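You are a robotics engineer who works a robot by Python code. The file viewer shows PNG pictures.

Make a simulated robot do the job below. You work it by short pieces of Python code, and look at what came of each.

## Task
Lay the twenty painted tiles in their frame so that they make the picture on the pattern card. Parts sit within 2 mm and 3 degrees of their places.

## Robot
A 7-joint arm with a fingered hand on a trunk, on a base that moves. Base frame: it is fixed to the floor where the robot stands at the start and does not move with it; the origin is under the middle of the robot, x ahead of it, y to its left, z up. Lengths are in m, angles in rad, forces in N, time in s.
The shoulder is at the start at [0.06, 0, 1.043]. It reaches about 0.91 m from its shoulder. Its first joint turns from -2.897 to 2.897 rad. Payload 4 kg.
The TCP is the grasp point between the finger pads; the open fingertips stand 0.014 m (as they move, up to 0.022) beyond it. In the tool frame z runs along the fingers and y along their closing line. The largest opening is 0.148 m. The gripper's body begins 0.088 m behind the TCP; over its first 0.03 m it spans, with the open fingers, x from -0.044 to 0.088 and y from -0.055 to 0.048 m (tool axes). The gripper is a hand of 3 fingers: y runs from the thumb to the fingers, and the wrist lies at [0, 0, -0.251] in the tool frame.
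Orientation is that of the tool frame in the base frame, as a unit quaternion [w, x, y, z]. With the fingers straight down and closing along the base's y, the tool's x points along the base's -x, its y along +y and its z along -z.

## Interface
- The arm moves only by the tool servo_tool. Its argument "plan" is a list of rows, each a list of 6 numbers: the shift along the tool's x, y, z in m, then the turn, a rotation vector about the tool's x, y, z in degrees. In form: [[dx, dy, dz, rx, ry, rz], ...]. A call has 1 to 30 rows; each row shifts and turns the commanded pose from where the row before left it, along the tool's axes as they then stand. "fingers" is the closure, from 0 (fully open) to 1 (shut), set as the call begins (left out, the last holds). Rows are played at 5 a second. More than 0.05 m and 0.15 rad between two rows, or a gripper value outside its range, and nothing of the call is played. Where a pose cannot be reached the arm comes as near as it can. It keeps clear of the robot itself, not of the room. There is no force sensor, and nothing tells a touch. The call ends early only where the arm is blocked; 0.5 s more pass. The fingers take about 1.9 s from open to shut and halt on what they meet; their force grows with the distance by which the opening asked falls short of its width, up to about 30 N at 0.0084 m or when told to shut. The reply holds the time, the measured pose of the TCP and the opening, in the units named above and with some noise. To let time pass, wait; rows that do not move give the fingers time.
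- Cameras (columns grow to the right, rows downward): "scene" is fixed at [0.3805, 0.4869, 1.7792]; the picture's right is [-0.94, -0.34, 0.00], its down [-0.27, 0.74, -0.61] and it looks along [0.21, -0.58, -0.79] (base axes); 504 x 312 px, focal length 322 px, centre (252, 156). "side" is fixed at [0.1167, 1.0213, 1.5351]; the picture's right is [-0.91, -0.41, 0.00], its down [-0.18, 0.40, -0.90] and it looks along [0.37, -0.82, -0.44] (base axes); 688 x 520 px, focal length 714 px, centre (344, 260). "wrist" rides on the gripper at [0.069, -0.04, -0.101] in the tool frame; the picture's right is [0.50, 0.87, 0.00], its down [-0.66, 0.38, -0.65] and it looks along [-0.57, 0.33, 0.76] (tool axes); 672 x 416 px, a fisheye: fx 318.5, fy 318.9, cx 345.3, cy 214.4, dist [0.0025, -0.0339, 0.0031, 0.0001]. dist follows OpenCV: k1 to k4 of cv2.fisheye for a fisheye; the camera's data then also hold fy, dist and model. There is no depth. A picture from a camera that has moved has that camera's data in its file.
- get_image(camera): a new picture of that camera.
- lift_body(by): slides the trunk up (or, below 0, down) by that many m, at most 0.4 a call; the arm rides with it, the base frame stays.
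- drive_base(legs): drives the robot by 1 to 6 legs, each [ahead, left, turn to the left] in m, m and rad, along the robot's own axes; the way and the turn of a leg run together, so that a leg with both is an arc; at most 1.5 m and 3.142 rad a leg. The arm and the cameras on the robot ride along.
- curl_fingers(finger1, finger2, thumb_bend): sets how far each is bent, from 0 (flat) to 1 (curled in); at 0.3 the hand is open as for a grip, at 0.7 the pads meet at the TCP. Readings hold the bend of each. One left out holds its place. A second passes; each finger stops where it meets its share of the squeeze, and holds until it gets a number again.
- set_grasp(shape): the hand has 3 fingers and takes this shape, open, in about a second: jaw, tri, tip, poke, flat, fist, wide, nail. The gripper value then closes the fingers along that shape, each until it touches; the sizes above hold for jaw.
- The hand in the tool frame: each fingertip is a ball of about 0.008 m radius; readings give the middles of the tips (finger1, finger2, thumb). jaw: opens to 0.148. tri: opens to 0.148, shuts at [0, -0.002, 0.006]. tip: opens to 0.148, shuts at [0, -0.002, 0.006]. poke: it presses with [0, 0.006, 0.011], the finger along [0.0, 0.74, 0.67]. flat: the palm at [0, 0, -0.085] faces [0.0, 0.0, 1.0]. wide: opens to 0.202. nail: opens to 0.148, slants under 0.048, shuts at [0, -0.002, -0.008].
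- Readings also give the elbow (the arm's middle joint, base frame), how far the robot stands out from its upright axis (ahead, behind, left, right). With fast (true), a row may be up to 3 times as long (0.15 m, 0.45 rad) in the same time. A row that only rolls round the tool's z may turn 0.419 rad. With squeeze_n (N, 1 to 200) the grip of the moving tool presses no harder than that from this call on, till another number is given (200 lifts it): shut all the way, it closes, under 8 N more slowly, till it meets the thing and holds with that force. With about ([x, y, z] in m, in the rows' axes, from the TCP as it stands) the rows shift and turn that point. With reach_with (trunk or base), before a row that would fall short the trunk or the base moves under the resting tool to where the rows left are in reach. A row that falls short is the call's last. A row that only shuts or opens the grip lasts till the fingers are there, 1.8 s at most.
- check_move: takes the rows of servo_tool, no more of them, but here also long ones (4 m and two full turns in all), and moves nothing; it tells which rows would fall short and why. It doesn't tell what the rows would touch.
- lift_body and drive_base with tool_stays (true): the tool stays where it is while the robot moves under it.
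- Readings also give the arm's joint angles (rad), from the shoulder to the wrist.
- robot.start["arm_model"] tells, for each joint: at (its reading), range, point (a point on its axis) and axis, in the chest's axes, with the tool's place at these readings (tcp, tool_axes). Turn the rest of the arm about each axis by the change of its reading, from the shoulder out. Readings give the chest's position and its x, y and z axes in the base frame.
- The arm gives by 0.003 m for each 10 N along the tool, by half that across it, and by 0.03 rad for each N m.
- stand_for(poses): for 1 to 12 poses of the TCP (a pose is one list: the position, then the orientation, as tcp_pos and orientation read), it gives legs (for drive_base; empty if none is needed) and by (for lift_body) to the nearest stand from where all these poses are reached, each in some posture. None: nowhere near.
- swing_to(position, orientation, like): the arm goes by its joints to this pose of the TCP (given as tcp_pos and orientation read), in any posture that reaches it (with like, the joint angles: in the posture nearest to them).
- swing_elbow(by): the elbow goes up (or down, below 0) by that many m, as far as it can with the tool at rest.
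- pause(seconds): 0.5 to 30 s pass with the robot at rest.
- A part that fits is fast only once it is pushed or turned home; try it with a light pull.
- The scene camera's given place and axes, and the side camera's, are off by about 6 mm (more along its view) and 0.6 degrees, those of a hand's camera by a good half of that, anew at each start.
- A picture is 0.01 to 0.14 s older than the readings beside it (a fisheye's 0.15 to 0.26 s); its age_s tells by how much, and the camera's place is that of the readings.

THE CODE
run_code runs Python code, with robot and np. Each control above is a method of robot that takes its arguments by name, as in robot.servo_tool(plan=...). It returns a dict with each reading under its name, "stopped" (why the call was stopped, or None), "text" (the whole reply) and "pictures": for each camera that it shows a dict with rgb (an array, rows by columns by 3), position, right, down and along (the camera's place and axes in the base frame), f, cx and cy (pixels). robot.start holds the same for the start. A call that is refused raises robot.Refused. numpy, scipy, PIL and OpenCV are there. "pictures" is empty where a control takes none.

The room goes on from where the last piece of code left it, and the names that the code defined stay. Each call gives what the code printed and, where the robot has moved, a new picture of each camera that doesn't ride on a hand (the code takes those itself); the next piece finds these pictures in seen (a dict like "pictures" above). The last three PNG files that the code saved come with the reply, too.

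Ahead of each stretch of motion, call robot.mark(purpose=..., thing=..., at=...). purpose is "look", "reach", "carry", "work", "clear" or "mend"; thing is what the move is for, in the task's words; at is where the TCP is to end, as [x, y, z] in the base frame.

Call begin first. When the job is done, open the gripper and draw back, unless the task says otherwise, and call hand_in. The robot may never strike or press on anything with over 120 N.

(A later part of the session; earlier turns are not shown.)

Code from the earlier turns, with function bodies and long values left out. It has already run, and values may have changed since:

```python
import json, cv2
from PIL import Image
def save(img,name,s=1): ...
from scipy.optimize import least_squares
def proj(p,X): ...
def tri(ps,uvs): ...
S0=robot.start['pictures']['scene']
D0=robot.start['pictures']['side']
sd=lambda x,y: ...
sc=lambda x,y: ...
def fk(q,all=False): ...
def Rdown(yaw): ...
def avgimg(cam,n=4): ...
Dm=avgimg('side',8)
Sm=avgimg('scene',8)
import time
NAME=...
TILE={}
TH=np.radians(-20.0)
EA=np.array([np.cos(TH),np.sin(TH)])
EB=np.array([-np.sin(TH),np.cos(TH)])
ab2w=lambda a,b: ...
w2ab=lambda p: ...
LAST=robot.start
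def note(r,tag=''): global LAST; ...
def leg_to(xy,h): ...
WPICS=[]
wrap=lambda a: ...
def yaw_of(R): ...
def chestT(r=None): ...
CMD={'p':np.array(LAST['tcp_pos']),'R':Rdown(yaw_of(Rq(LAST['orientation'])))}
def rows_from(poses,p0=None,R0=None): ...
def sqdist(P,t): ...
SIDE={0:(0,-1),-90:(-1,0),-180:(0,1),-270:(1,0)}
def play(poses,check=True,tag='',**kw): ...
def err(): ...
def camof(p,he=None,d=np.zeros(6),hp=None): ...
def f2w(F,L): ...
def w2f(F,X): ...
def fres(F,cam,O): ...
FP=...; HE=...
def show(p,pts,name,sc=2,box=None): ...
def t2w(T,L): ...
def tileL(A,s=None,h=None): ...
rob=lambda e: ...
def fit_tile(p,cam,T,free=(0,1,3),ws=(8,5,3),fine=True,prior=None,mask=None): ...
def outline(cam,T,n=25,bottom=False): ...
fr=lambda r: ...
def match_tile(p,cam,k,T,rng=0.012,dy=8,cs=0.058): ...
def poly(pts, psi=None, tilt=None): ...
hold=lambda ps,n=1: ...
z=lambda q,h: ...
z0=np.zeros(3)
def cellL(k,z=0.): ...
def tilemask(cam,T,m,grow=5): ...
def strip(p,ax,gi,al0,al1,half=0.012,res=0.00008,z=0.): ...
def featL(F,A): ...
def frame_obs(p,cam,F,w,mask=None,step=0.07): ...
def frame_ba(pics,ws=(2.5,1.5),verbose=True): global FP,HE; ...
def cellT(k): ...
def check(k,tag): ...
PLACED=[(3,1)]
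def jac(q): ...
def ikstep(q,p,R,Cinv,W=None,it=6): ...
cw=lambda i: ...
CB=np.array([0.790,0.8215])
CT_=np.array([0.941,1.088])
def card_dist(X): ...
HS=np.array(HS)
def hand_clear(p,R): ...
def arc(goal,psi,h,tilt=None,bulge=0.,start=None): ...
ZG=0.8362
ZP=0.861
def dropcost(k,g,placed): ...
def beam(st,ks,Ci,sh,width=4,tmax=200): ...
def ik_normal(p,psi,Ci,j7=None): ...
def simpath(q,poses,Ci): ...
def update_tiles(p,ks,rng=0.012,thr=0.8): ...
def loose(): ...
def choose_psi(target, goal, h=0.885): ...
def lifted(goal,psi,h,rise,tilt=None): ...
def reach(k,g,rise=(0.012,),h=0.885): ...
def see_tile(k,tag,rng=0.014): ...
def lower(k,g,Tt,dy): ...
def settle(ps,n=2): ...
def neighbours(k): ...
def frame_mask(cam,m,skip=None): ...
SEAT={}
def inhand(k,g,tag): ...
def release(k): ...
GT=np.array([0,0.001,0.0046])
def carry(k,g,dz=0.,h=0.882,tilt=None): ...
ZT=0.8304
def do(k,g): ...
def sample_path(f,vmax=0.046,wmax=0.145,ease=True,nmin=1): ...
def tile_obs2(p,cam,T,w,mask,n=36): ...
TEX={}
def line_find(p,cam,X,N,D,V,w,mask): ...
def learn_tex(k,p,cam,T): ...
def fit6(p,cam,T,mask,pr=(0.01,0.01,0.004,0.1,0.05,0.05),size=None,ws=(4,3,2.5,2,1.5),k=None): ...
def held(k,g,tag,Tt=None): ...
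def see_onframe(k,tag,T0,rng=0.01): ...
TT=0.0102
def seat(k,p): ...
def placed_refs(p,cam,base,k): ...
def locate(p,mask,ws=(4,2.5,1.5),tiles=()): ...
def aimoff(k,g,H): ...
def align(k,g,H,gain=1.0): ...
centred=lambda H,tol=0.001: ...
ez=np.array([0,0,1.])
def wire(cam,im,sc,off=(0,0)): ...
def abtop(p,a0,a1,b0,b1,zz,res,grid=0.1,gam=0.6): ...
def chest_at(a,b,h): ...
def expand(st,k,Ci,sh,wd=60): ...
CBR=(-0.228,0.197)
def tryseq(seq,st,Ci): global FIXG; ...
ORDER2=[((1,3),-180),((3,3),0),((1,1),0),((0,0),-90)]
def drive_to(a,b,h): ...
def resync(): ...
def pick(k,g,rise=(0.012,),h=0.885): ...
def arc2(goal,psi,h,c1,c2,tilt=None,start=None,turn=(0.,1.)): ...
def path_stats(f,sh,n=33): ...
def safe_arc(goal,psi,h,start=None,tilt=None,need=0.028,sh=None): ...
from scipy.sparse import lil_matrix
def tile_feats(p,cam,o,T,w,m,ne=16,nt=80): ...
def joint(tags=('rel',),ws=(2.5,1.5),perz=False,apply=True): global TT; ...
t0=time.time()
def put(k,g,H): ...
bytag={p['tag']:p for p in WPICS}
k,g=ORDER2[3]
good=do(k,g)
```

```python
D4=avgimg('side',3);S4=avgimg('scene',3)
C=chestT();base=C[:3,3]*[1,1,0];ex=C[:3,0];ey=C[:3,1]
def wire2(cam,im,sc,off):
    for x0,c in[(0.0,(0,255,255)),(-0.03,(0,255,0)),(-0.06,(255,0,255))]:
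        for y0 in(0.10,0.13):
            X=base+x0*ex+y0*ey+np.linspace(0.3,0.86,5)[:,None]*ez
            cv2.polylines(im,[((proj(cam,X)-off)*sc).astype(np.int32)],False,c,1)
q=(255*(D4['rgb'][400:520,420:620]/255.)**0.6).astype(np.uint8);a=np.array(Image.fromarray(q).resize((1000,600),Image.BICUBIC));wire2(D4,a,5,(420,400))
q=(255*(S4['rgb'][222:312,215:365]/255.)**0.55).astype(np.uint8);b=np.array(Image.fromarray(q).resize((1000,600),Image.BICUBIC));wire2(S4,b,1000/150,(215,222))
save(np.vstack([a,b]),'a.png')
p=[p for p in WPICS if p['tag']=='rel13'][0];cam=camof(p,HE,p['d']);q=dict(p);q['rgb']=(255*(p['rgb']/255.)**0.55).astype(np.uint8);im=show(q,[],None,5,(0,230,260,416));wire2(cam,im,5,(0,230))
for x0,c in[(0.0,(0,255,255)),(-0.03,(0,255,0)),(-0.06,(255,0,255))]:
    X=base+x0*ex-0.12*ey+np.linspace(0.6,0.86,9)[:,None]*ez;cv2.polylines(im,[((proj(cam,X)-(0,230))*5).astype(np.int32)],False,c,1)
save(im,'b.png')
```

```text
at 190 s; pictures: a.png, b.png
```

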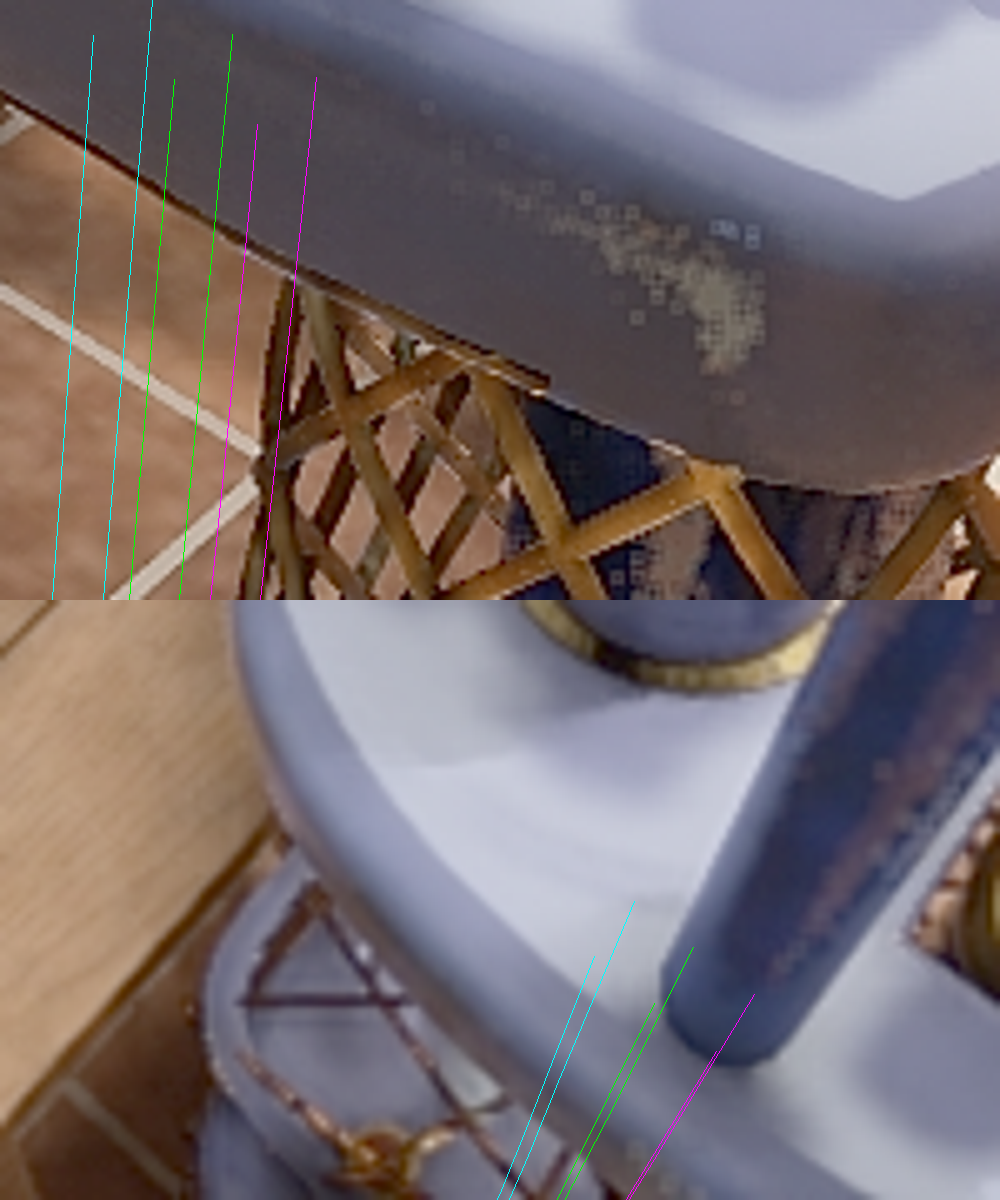

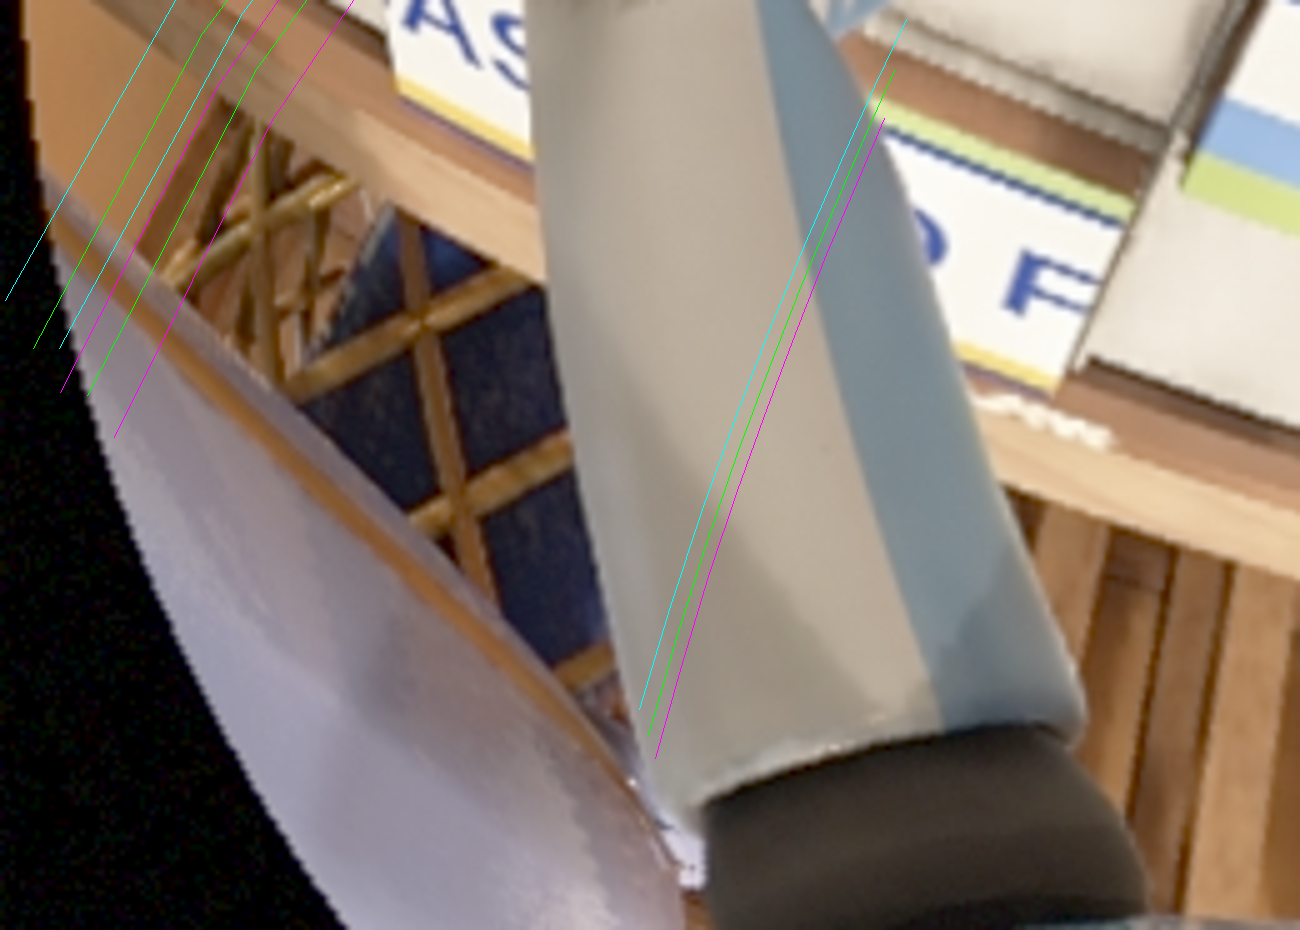

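```python
bytag={p['tag']:p for p in WPICS};update_tiles(bytag['hov00'],[(0,3)],0.008,0.85)
k,g=(0,3),-180;C3=chest_at(0.385,0.095,np.radians(10));C=chestT()
pre=(C@np.linalg.inv(C3)@np.r_[TILE[k][:2]-0.018*ab2w(0.8,0.6),0.885,1])[:3];psi=CMD['psi']+wrap(TILE[k][2]+np.radians(g-10)-CMD['psi']);print(w2ab(pre),np.degrees(psi-TH),w2ab(TILE[k]))
robot.mark(purpose='reach',thing=NAME[k]+' tile',at=[float(TILE[k][0]),float(TILE[k][1]),ZG])
play(lifted(z(pre,0.885),psi,0.89,(0.012,)),fingers=fr(0.0505));err()
r=drive_to(0.385,0.095,np.radians(10));resync();print(r['text']);print(w2ab(CMD['p']),np.linalg.norm(TILE[k][:2]-(chestT()@[0.06,0,0,1])[:2]))
```

```text
seen (0, 3) smoke 0.94 [ 1.  -0.2] 0.0
[0.8827 0.4196] -92.00000000000003 [0.9591 0.4866]
  meas-cmd mm [-0.4 -0.   0.3] deg [-0.13  0.19 -0.17] chest z 1.1522 j [-0.265, 1.182, 0.463, 0.935, -0.478, 1.117, 0.716]
leg [ 0.117 -0.059  0.172] took 1.8 stopped None base [0.3888 0.0939] 9.9 chest z 1.1514
  meas-cmd mm [-5.   3.6  0.2] deg [-0.09 -0.07  0.02] chest z 1.1514 j [-0.265, 1.182, 0.463, 0.932, -0.478, 1.117, 0.714]
time_s: 194.9
tcp_pos: [1.0509, 0.1213, 0.8852]
orientation: [0.001, 0.778, 0.628, 0.0]
width: 0.0851
shape: jaw
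bend: [0.47, 0.47, 0.47]
fingertips: [[0.0433, 0.0246, 0.0054], [-0.0426, 0.0255, 0.006], [0.0001, -0.0509, 0.006]]
joint angles: [-0.265, 1.182, 0.463, 0.932, -0.478, 1.117, 0.714]
elbow: [0.7756, -0.0078, 1.2477]
trunk travel left (down, up): [-0.586, 0.004]
robot x, y, heading: [0.3975, -0.0447, -0.176]
stands out: [0.671, 0.345, 0.374, 0.293]
chest position: [0.3964, -0.0463, 1.1514]
chest axes: [[0.9849, -0.1729, -0.0003], [0.1729, 0.9849, 0.0001], [0.0003, -0.0002, 1.0]]
[0.946  0.4734] 0.6397968203211529
at 195 s; pictures: scene, side
```

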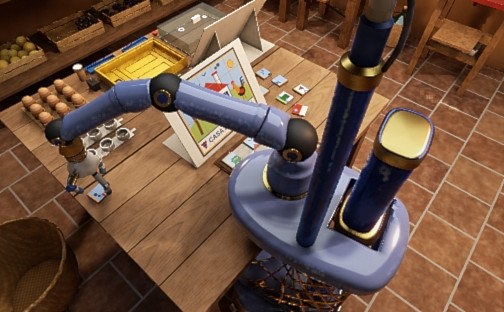

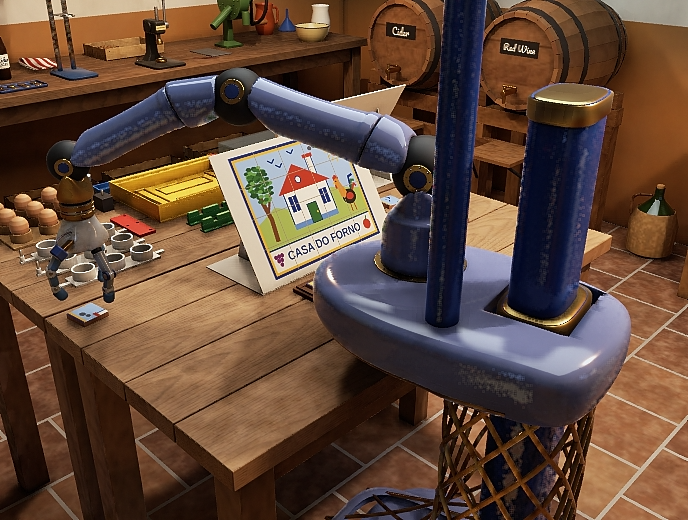

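```python
res_=pick(k,g,(),0.86)
if res_:
    save(res_[1],'a.png',2)
    tgt=FP['th']+np.radians(g);goal=z(f2w(FP,cellL(k)),ZP);sh=(chestT()@[0.06,0,0,1])[:2]
    f=safe_arc(goal,CMD['psi']+wrap(tgt-CMD['psi']),0.94,start=(CMD['p']+[0,0,0.008],CMD['psi'],z0));ps=sample_path(f)
    for q_,a_,t_ in ps: print(w2ab(q_).round(3),q_[2].round(3),round(np.degrees(a_-TH)),round(hand_clear(q_,Rdown(a_)),3),np.linalg.norm(q_[:2]-sh).round(3))
    print(robot.check_move(plan=rows_from([(q_,Rdown(a_)) for q_,a_,t_ in ps]))['text'])
```

```text
meas-cmd mm [-0.8 -0.3 -0.9] deg [-0.07  0.09 -0.18] chest z 1.1506 j [-0.312, 1.312, 0.45, 0.742, -0.478, 1.161, 0.677]
(0, 3) smoke match 0.78 ([36, 36, 36, 36], 0.11, 0, None) moved [-2.2  0.6] z 0.83 tool [ 0.4 -2.6 24.5] yaw 179.61
  meas-cmd mm [ 1.4 -0.8  1.5] deg [-0.09 -0.07  0.21] chest z 1.1506 j [-0.316, 1.339, 0.442, 0.75, -0.482, 1.124, 0.684]
(0, 3) smoke match 0.75 ([36, 35, 29, 35], 0.09, 0, None) moved [ 0.1 -1.2] z 0.8311 tool [-0.7 -0.1  4.5] yaw 179.62
   tips [[0.0433, 0.0246, 0.0054], [-0.0426, 0.0255, 0.006], [0.0001, -0.0509, 0.006]]
[0.955 0.486] 0.867 -82 0.241 0.637
[0.929 0.475] 0.9 -83 0.228 0.61
[0.893 0.455] 0.917 -89 0.192 0.569
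[0.86  0.428] 0.927 -95 0.155 0.526
[0.831 0.395] 0.933 -102 0.122 0.483
[0.808 0.357] 0.936 -109 0.094 0.442
[0.792 0.315] 0.938 -117 0.075 0.406
[0.78  0.273] 0.939 -124 0.062 0.374
[0.771 0.229] 0.94 -130 0.048 0.348
[0.764 0.185] 0.941 -137 0.026 0.328
[0.759 0.141] 0.941 -144 0.031 0.314
[0.753 0.097] 0.941 -150 0.035 0.306
[0.746 0.053] 0.939 -157 0.041 0.303
[0.737 0.01 ] 0.936 -164 0.048 0.304
[ 0.725 -0.032] 0.928 -171 0.056 0.308
[ 0.709 -0.07 ] 0.912 -177 0.064 0.314
[ 0.7   -0.088] 0.884 -180 0.059 0.317
[ 0.699 -0.089] 0.866 -180 0.051 0.317
[ 0.699 -0.089] 0.861 -180 0.048 0.317
every row is in reach
fingertips at the last pose, as now bent (base frame): [[0.658, -0.361, 0.855], [0.578, -0.331, 0.855], [0.645, -0.275, 0.855]]
at 197 s; pictures: scene, side, a.png
```

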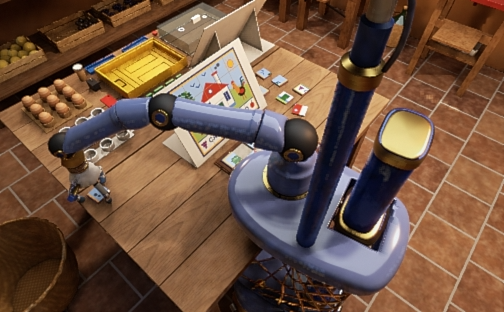

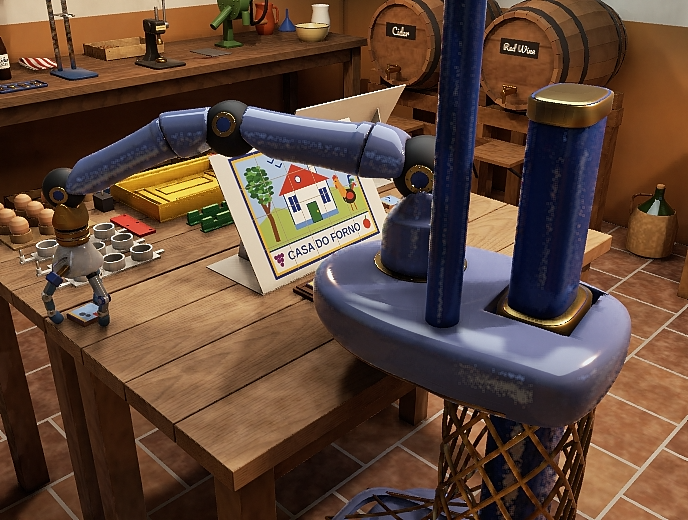

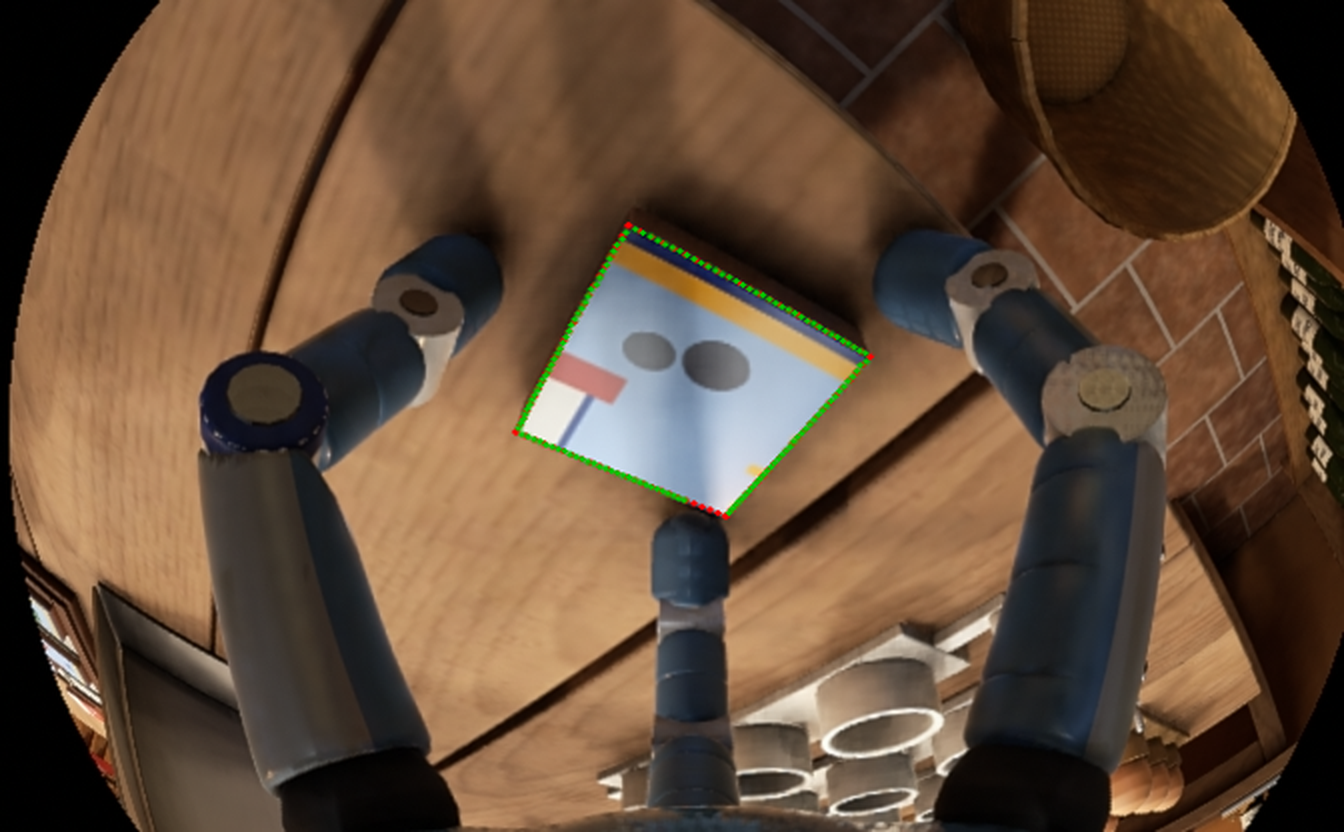

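```python
bytag={p['tag']:p for p in WPICS}
def cardpts():
    s=np.linspace(0,1,40)[:,None];P=lambda u,b:np.c_[(CB[0]+u*(CT_[0]-CB[0]))*EA+b*EB,CB[1]+u*(CT_[1]-CB[1])]
    return np.vstack([P(s,CBR[0]+0*s),P(s,CBR[1]+0*s),P(0*s,CBR[0]+s*(CBR[1]-CBR[0])),P(0*s+1,CBR[0]+s*(CBR[1]-CBR[0]))])
ims=[]
for tg in('rel00','dn13','dn03','dn10'):
    p=bytag[tg];ims.append(show(p,[(proj(camof(p,HE,p.get('d',np.zeros(6))),cardpts()),(255,0,0))],None,1))
save(np.vstack([np.hstack(ims[:2]),np.hstack(ims[2:])]),'a.png')
save(np.hstack([show(Dm,[(proj(Dm,cardpts())-0.5,(255,0,0))],None,3,(190,100,420,310)),show(Sm,[(proj(Sm,cardpts())-0.5,(255,0,0))],None,3,(110,0,310,210))]),'b.png')
```

```text
at 197 s; pictures: a.png, b.png
```

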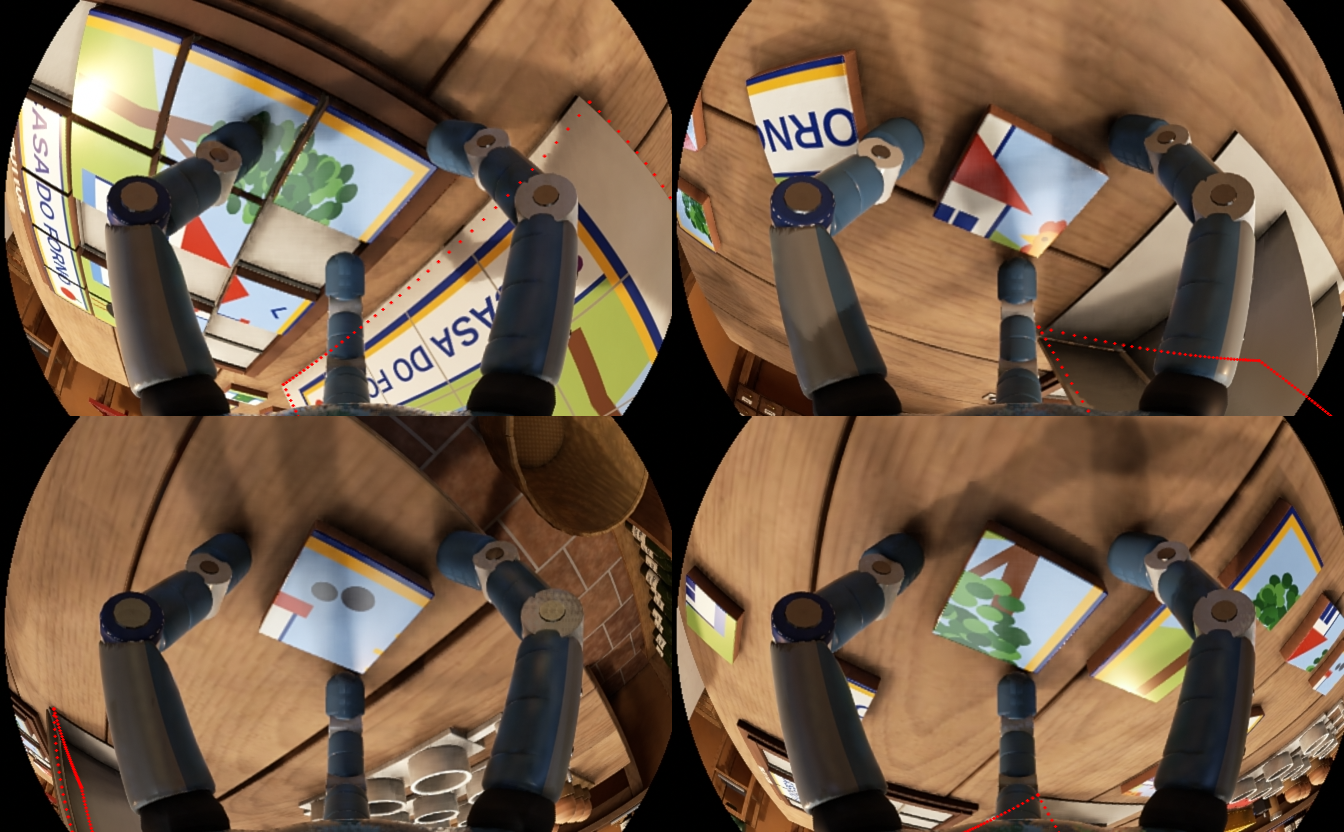

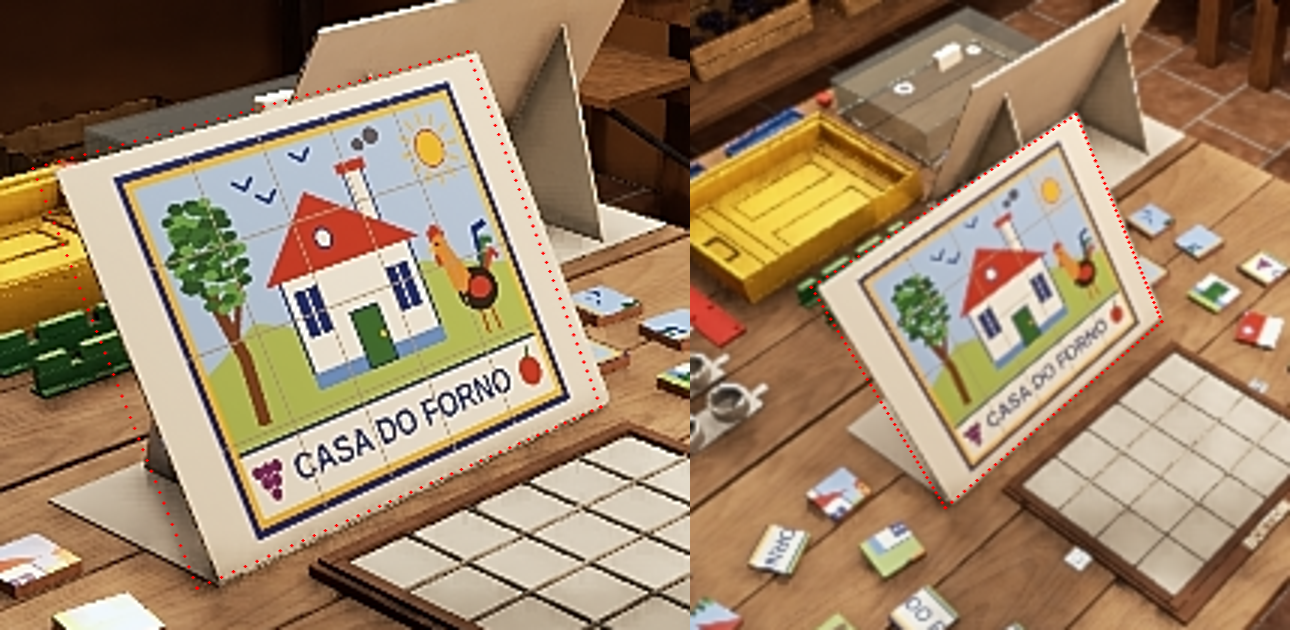

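```python
def card_dist(X):
    X=np.atleast_2d(X);b=X[:,:2]@EB;a=X[:,:2]@EA+0.03*(np.clip(b,*CBR)+0.1);d=CT_-CB;L=np.linalg.norm(d);d=d/L
    b=b-0.03*(a-0.79)*(b<0)
    s=np.clip((a-CB[0])*d[0]+(X[:,2]-CB[1])*d[1],0,L)
    return np.sqrt((a-CB[0]-s*d[0])**2+(X[:,2]-CB[1]-s*d[1])**2+(b-np.clip(b,*CBR))**2)
f=safe_arc(goal,CMD['psi']+wrap(tgt-CMD['psi']),0.95,start=(CMD['p']+[0,0,0.008],CMD['psi'],z0));cs,ds,L=path_stats(f,sh,80);print(cs.min(),ds.min(),L)
H=carry(k,g,h=0.95);good,H=put(k,g,H);print(good)
```

```text
0.026829955721455266 0.30326559001467457 0.7495894064528584
  meas-cmd mm [-0.3 -2.1  2.1] deg [-0.07  0.25  0.05] chest z 1.1505 j [0.813, 0.55, -0.002, 2.36, -0.012, 0.234, 0.946]
(0, 3) frame (71, 0.12, 386, 0.24, [1.1, 1.2, -0.9, 0.8, 1.2, -1.1]) tile 0.64 ([25, 22, 14, 30], 0.3, 172, 0.09) 
   off mm [ 1.9   0.06 26.85] yaw -0.59 tilt [ 1.3 -0.3] tool [0.5 2.9 4.5] hand z 0.8616 w 0.0565
  meas-cmd mm [-1.3 -0.5  0.5] deg [ 0.04  0.23 -0.07] chest z 1.1505 j [0.817, 0.564, 0.0, 2.367, -0.016, 0.215, 0.939]
(0, 3) frame (74, 0.09, 488, 0.23, [1.2, 0.7, -0.1, 0.3, 0.8, 0.4]) tile 0.65 ([24, 21, 8, 29], 0.29, 171, 0.08) 
   off mm [-0.58  1.17 21.88] yaw -0.02 tilt [0.6 0.6] tool [0.6 2.7 4.5] hand z 0.8566 w 0.0567
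   aim error [-0.58 -0.03]
(0, 3) frame (70, 0.09, 415, 0.23, [1.0, 0.4, -0.1, 0.2, 0.4, 0.4]) tile 0.68 ([29, 29, 36, 31], 0.13, 175, 0.11) 
   off mm [-0.75 -0.38  9.63] yaw 0.08 tilt [0.5 0.4] tool [ 0.4  4.  17. ] hand z 0.8569
   t 205.6 SEATED
   seat (array([-0.3, -0.1]), np.float64(0.27))
True
at 206 s; pictures: scene, side, a.png
```

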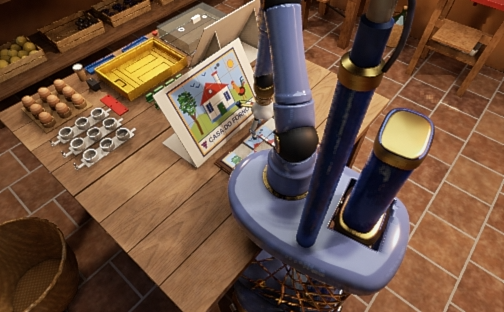

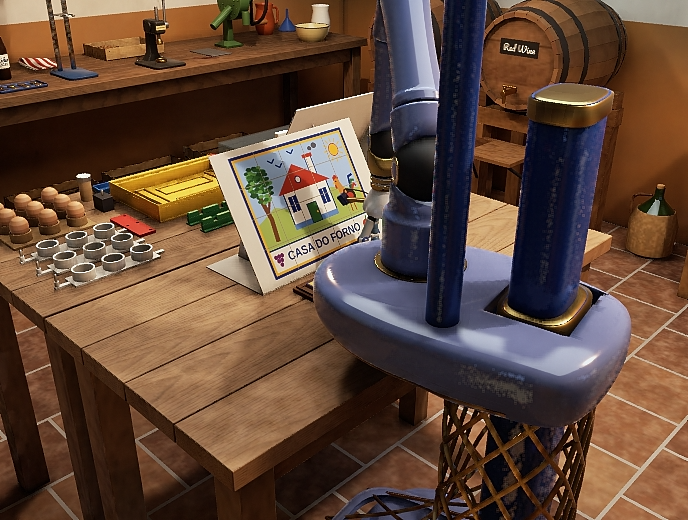

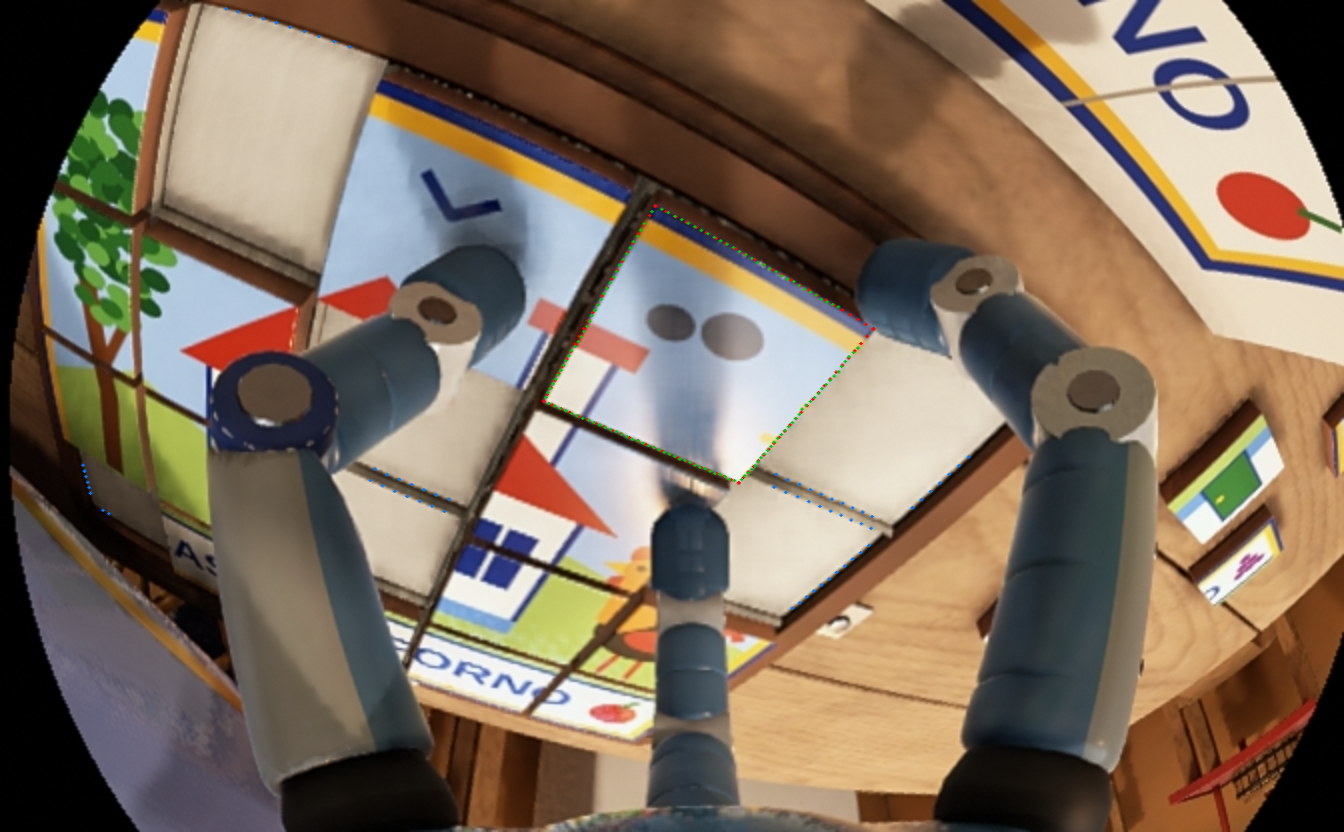

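```python
bytag={p['tag']:p for p in WPICS}
S5=avgimg('scene',2)
a=abtop(S5,-0.7,0.7,-1.0,0.4,0.0,0.002);b=abtop(camof(bytag['swung'],HE,bytag['swung']['d']),-0.7,0.7,-1.0,0.4,0.0,0.002)
save(np.hstack([a,b]),'a.png')
# the other card behind the right tiles
for nm,u,v in[('top left',sd(768,30),sc(578,35)),('strut top',sd(1015,25),sc(783,0)),('strut foot',sd(1052,238),sc(808,122)),('plate corner',sd(1118,224),sc(860,101))]:
    X,e=tri([D0,S0],[u,v]);print(nm,w2ab(X).round(3),X[2].round(3),e)
for tg in('rel24','rel33','rel23','rel34','hover','pre31'):
    p=bytag[tg];cam=camof(p,HE,p['d'])
    for kk in[(2,2),(3,0),(1,4),(0,1),(0,4),(1,2)]:
        T=np.r_[TILE[kk][:2],ZT,TILE[kk][2],0,0];U,v=match_tile(p,cam,kk,T,rng=0.01,dy=5,cs=0.06)
        if v>0.75: print(tg,kk,round(v,2),w2ab(U).round(3),round(np.degrees(U[3]-TH)))
print({kk:(w2ab(TILE[kk]).round(3).tolist(),round(np.degrees(TILE[kk][2]-TH))) for kk in loose()})
```

```text
top left [ 1.088 -0.195] 1.086 [array([-1.2,  0. ]), array([ 0.8, -0.1])]
strut top [ 0.994 -0.4  ] 1.069 [array([-1.5,  0.2]), array([ 1. , -0.2])]
strut foot [ 1.068 -0.545] 0.817 [array([-1.8,  0.2]), array([ 1. , -0.2])]
plate corner [ 1.046 -0.623] 0.817 [array([-1.4,  0.2]), array([ 0.8, -0.2])]
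rel24 (1, 4) 0.93 [ 0.846 -0.388] -96
rel24 (0, 1) 0.86 [ 0.934 -0.379] 84
rel33 (2, 2) 0.96 [ 0.76 -0.31] -92
rel33 (0, 1) 0.85 [ 0.934 -0.379] 83
rel33 (1, 2) 0.98 [ 0.667 -0.293] 18
rel23 (2, 2) 0.97 [ 0.76 -0.31] -93
rel23 (0, 1) 0.9 [ 0.934 -0.379] 83
rel23 (1, 2) 0.97 [ 0.667 -0.293] 18
rel34 (2, 2) 0.95 [ 0.763 -0.313] -93
rel34 (3, 0) 0.89 [ 0.74  -0.406] -94
rel34 (1, 2) 0.98 [ 0.668 -0.294] 20
hover (3, 0) 0.93 [ 0.738 -0.405] -95
hover (1, 2) 0.98 [ 0.667 -0.293] 18
pre31 (3, 0) 0.9 [ 0.738 -0.404] -94
pre31 (1, 2) 0.97 [ 0.667 -0.294] 20
{(0, 1): ([0.932, -0.381], 84), (1, 2): ([0.667, -0.293], 20), (1, 4): ([0.842, -0.391], -98), (2, 2): ([0.758, -0.312], -92), (3, 0): ([0.736, -0.405], -94), (0, 4): ([0.865, -0.279], -92)}
at 206 s; pictures: a.png
```

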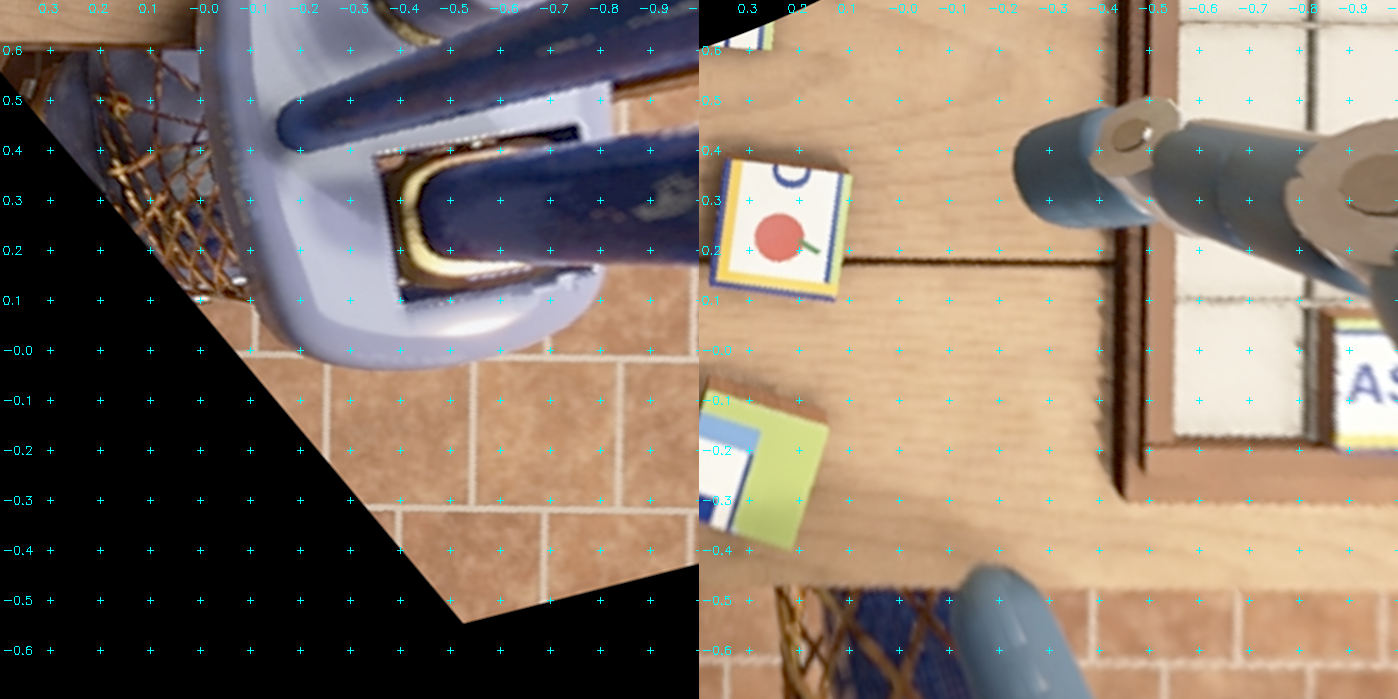

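```python
for kk,(a,b,yw) in {(1,4):(0.845,-0.389,-97),(0,1):(0.934,-0.379,84),(2,2):(0.760,-0.311,-92.5),(3,0):(0.738,-0.405,-94.5),(1,2):(0.667,-0.293,18.5)}.items(): TILE[kk]=np.r_[ab2w(a,b),TH+np.radians(yw)]
HS[18]=[0,0,-0.102,0.049];HS[19]=[0,0,-0.128,0.044]
YO={(0,4):0.014}
def pickxy(k,g): return TILE[k][:2]-(Rdown(TILE[k][2]+np.radians(g))@[0,YO.get(k,0.001),0])[:2]
def pickclear(k,psi,others):
    R=Rdown(psi);m=1
    for t in [(0.866,0.5),(-0.866,0.5),(0,-1)]:
        P=TILE[k][:2]+(R@np.array([t[0]*0.0505,t[1]*0.0505-YO.get(k,0.001),0]))[:2]
        for o in others: m=min(m,sqdist(P,TILE[o])-0.0105)
    return m
for kk in loose(): print(kk,[round(float(hand_clear(np.r_[pickxy(kk,g),ZG],Rdown(TILE[kk][2]+np.radians(g)))),3) for g in SIDE],[round(float(pickclear(kk,TILE[kk][2]+np.radians(g),[o for o in loose() if o!=kk])),3) for g in SIDE])
FIXG={(0,4):-270,(0,1):-90}
C4=chest_at(0.265,-0.19,0);q=np.array(LAST['joint angles']);T=C4@fk(q);Ci4=np.linalg.inv(C4);print(w2ab(T[:3,3]))
B3=beam((0,q,T[:3,3],yaw_of(T[:3,:3]),set(PLACED),[]),loose(),Ci4,None,12)
print(B3[0],B3[1].round(2))
for x in B3[5]: print(x,NAME[x[0]])
```

```text
(0, 1) [0.099, 0.106, 0.064, 0.104] [0.023, 0.012, -0.003, 0.005]
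(1, 2) [0.086, 0.108, 0.096, 0.081] [0.031, 0.017, 0.006, 0.008]
(1, 4) [0.076, 0.082, 0.086, 0.112] [0.015, 0.012, -0.003, 0.005]
(2, 2) [0.027, 0.031, 0.057, 0.04] [-0.004, 0.016, 0.012, 0.005]
(3, 0) [0.116, 0.117, 0.139, 0.138] [0.014, 0.005, 0.014, 0.023]
(0, 4) [0.004, -0.009, -0.001, 0.018] [0.003, 0.021, 0.028, 0.009]
[ 0.5391 -0.4191]
837.8411209153969 [ 0.68  0.94  0.96  2.15 -1.22  0.78 -2.02]
((1, 2), -180, 28, -19, 1, 0.44, 1.1, 1.9) middle roof
((2, 2), -90, -2, 92, 1, 0.4, 1.3, 1.0) door
((3, 0), 0, -4, 94, 1, 0.37, -0.0, 0.2) grapes
((0, 1), -90, -6, -84, 1, 0.51, -1.5, 0.9) two birds
((1, 4), 0, -7, 97, 1, 0.46, 0.0, -0.5) rooster tail
((0, 4), -270, -2, 92, 1, 0.46, -1.2, -2.0) sun
at 206 s; pictures: none, as the robot has not moved
```

```python
ORDER3=[(x[0],x[1]) for x in B3[5]];k,g=ORDER3[0]
robot.mark(purpose='reach',thing=NAME[k]+' tile',at=[float(TILE[k][0]),float(TILE[k][1]),ZG])
psi=CMD['psi']+wrap(TILE[k][2]+np.radians(g)-CMD['psi'])
play(lifted(np.r_[TILE[k][:2],0.885],psi,0.89,(0.012,)),fingers=fr(0.0505));err()
r0=LAST;l=leg_to(ab2w(0.265,-0.19),TH);r=note(robot.drive_base(legs=[l],tool_stays=True),'drive');print(l,r['time_s']-r0['time_s']);print(r['text']);err();resync()
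print(w2ab(chestT()[:3,3]))
st=tryseq(ORDER3,(0,np.array(LAST['joint angles']),CMD['p'].copy(),CMD['psi'],set(PLACED),[]),np.linalg.inv(chestT()))
```

```text
meas-cmd mm [ 0.7 -0.9  0.9] deg [ 0.11 -0.   -0.22] chest z 1.1512 j [1.347, 0.703, 0.138, 1.854, -0.155, 0.597, 0.312]
[-0.14770979750247198, -0.27273761799167395, -0.1730658503988659] 6.600000000000023
time_s: 214.3
tcp_pos: [0.5292, -0.4999, 0.8876]
orientation: [0.002, 1.0, -0.011, -0.001]
width: 0.0847
shape: jaw
bend: [0.47, 0.47, 0.47]
fingertips: [[0.0439, 0.0249, 0.0062], [-0.0438, 0.0251, 0.0065], [0.0, -0.0513, 0.0056]]
joint angles: [0.37, 0.529, 0.094, 2.227, -0.138, 0.391, 1.089]
elbow: [0.395, -0.4175, 1.4261]
trunk travel left (down, up): [-0.586, 0.004]
robot x, y, heading: [0.1828, -0.2677, -0.341]
stands out: [0.481, 0.333, 0.324, 0.308]
chest position: [0.1854, -0.2692, 1.1503]
chest axes: [[0.9413, -0.3377, -0.0003], [0.3377, 0.9413, 0.0001], [0.0002, -0.0002, 1.0]]
  meas-cmd mm [2.6 3.6 2.6] deg [-0.23  0.12  0.24] chest z 1.1503 j [0.37, 0.529, 0.094, 2.227, -0.138, 0.391, 1.089]
[ 0.2663 -0.1896]
838 [ 0.7   0.95  0.97  2.16 -1.23  0.79 -2.01]
   ((1, 2), -180, 0, -19, 1, 0.49, 1.1, 2.0)
   ((2, 2), -90, -2, 92, 1, 0.4, 1.3, 1.0)
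   ((3, 0), 0, -4, 94, 1, 0.36, -0.0, 0.3)
   ((0, 1), -90, -6, -84, 1, 0.5, -1.5, 1.0)
   ((1, 4), 0, -7, 97, 1, 0.45, 0.1, -0.5)
   ((0, 4), -270, -2, 92, 1, 0.46, -1.2, -2.0)
at 214 s; pictures: scene, side
```

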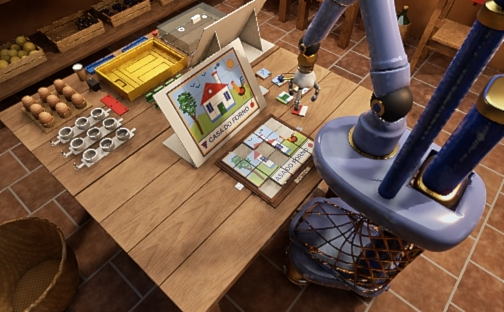

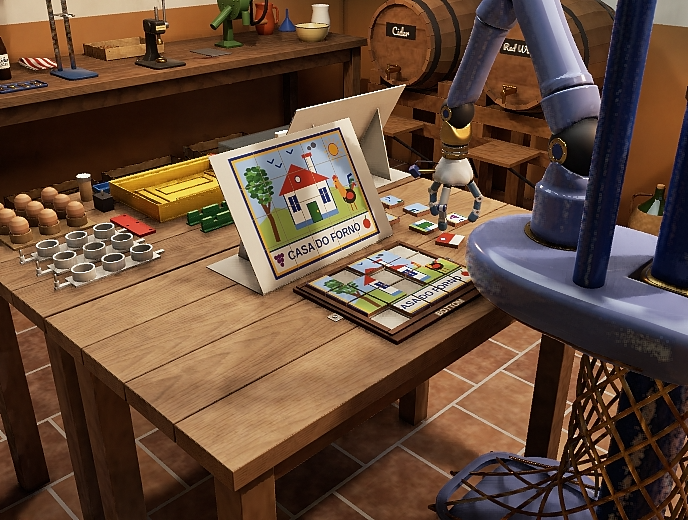

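```python
def do(k,g,rise=(0.012,),h=0.885):
    res_=pick(k,g,rise,h)
    if not res_: return False
    Tt,im=res_;save(im,'b.png',1)
    dz=float(GT[2]-Tt[2]) if Tt[2]>GT[2]+0.0009 else 0.
    H=carry(k,g,dz);globals()['H']=H
    good,H=put(k,g,H);globals()['H']=H
    return good
good=do(k,g,(),0.86);print(good)
```

```text
meas-cmd mm [-0.7 -0.3 -1.6] deg [-0.23  0.12  0.24] chest z 1.1505 j [0.363, 0.625, 0.07, 2.217, -0.15, 0.304, 1.087]
(1, 2) middle roof match 0.95 ([24, 34, 36, 30], 0.34, 0, None) moved [-2.3  1.3] z 0.8297 tool [-1.8 -1.9 23.2] yaw -178.94
  meas-cmd mm [-1.2 -1.   0.1] deg [-0.23  0.12 -0.13] chest z 1.1504 j [0.346, 0.675, 0.056, 2.217, -0.157, 0.253, 1.086]
(1, 2) middle roof match 0.94 ([17, 18, 36, 36], 0.18, 0, None) moved [ 1.2 -1.4] z 0.8314 tool [0.8 1.6 4.4] yaw 179.88
   tips [[0.0439, 0.0249, 0.0062], [-0.0438, 0.0251, 0.0065], [0.0, -0.0513, 0.0056]]
  meas-cmd mm [ 0.6 -2.  -2. ] deg [ 0.    0.   -0.18] chest z 1.1509 j [-0.508, 0.607, -0.042, 2.229, 0.084, 0.305, 1.976]
(1, 2) frame (43, 0.1, 817, 0.21, [0.4, 0.9, -0.7, 0.2, 0.2, 0.2]) tile 0.48 ([19, 17, 22, 23], 0.3, 100, 0.2) 
   off mm [ 1.06 -0.06 22.96] yaw -0.02 tilt [-0.2 -0.1] tool [-0.3  2.7  4.7] hand z 0.8579 w 0.0561
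CHECK
False
at 221 s; pictures: scene, side, b.png, a.png
```

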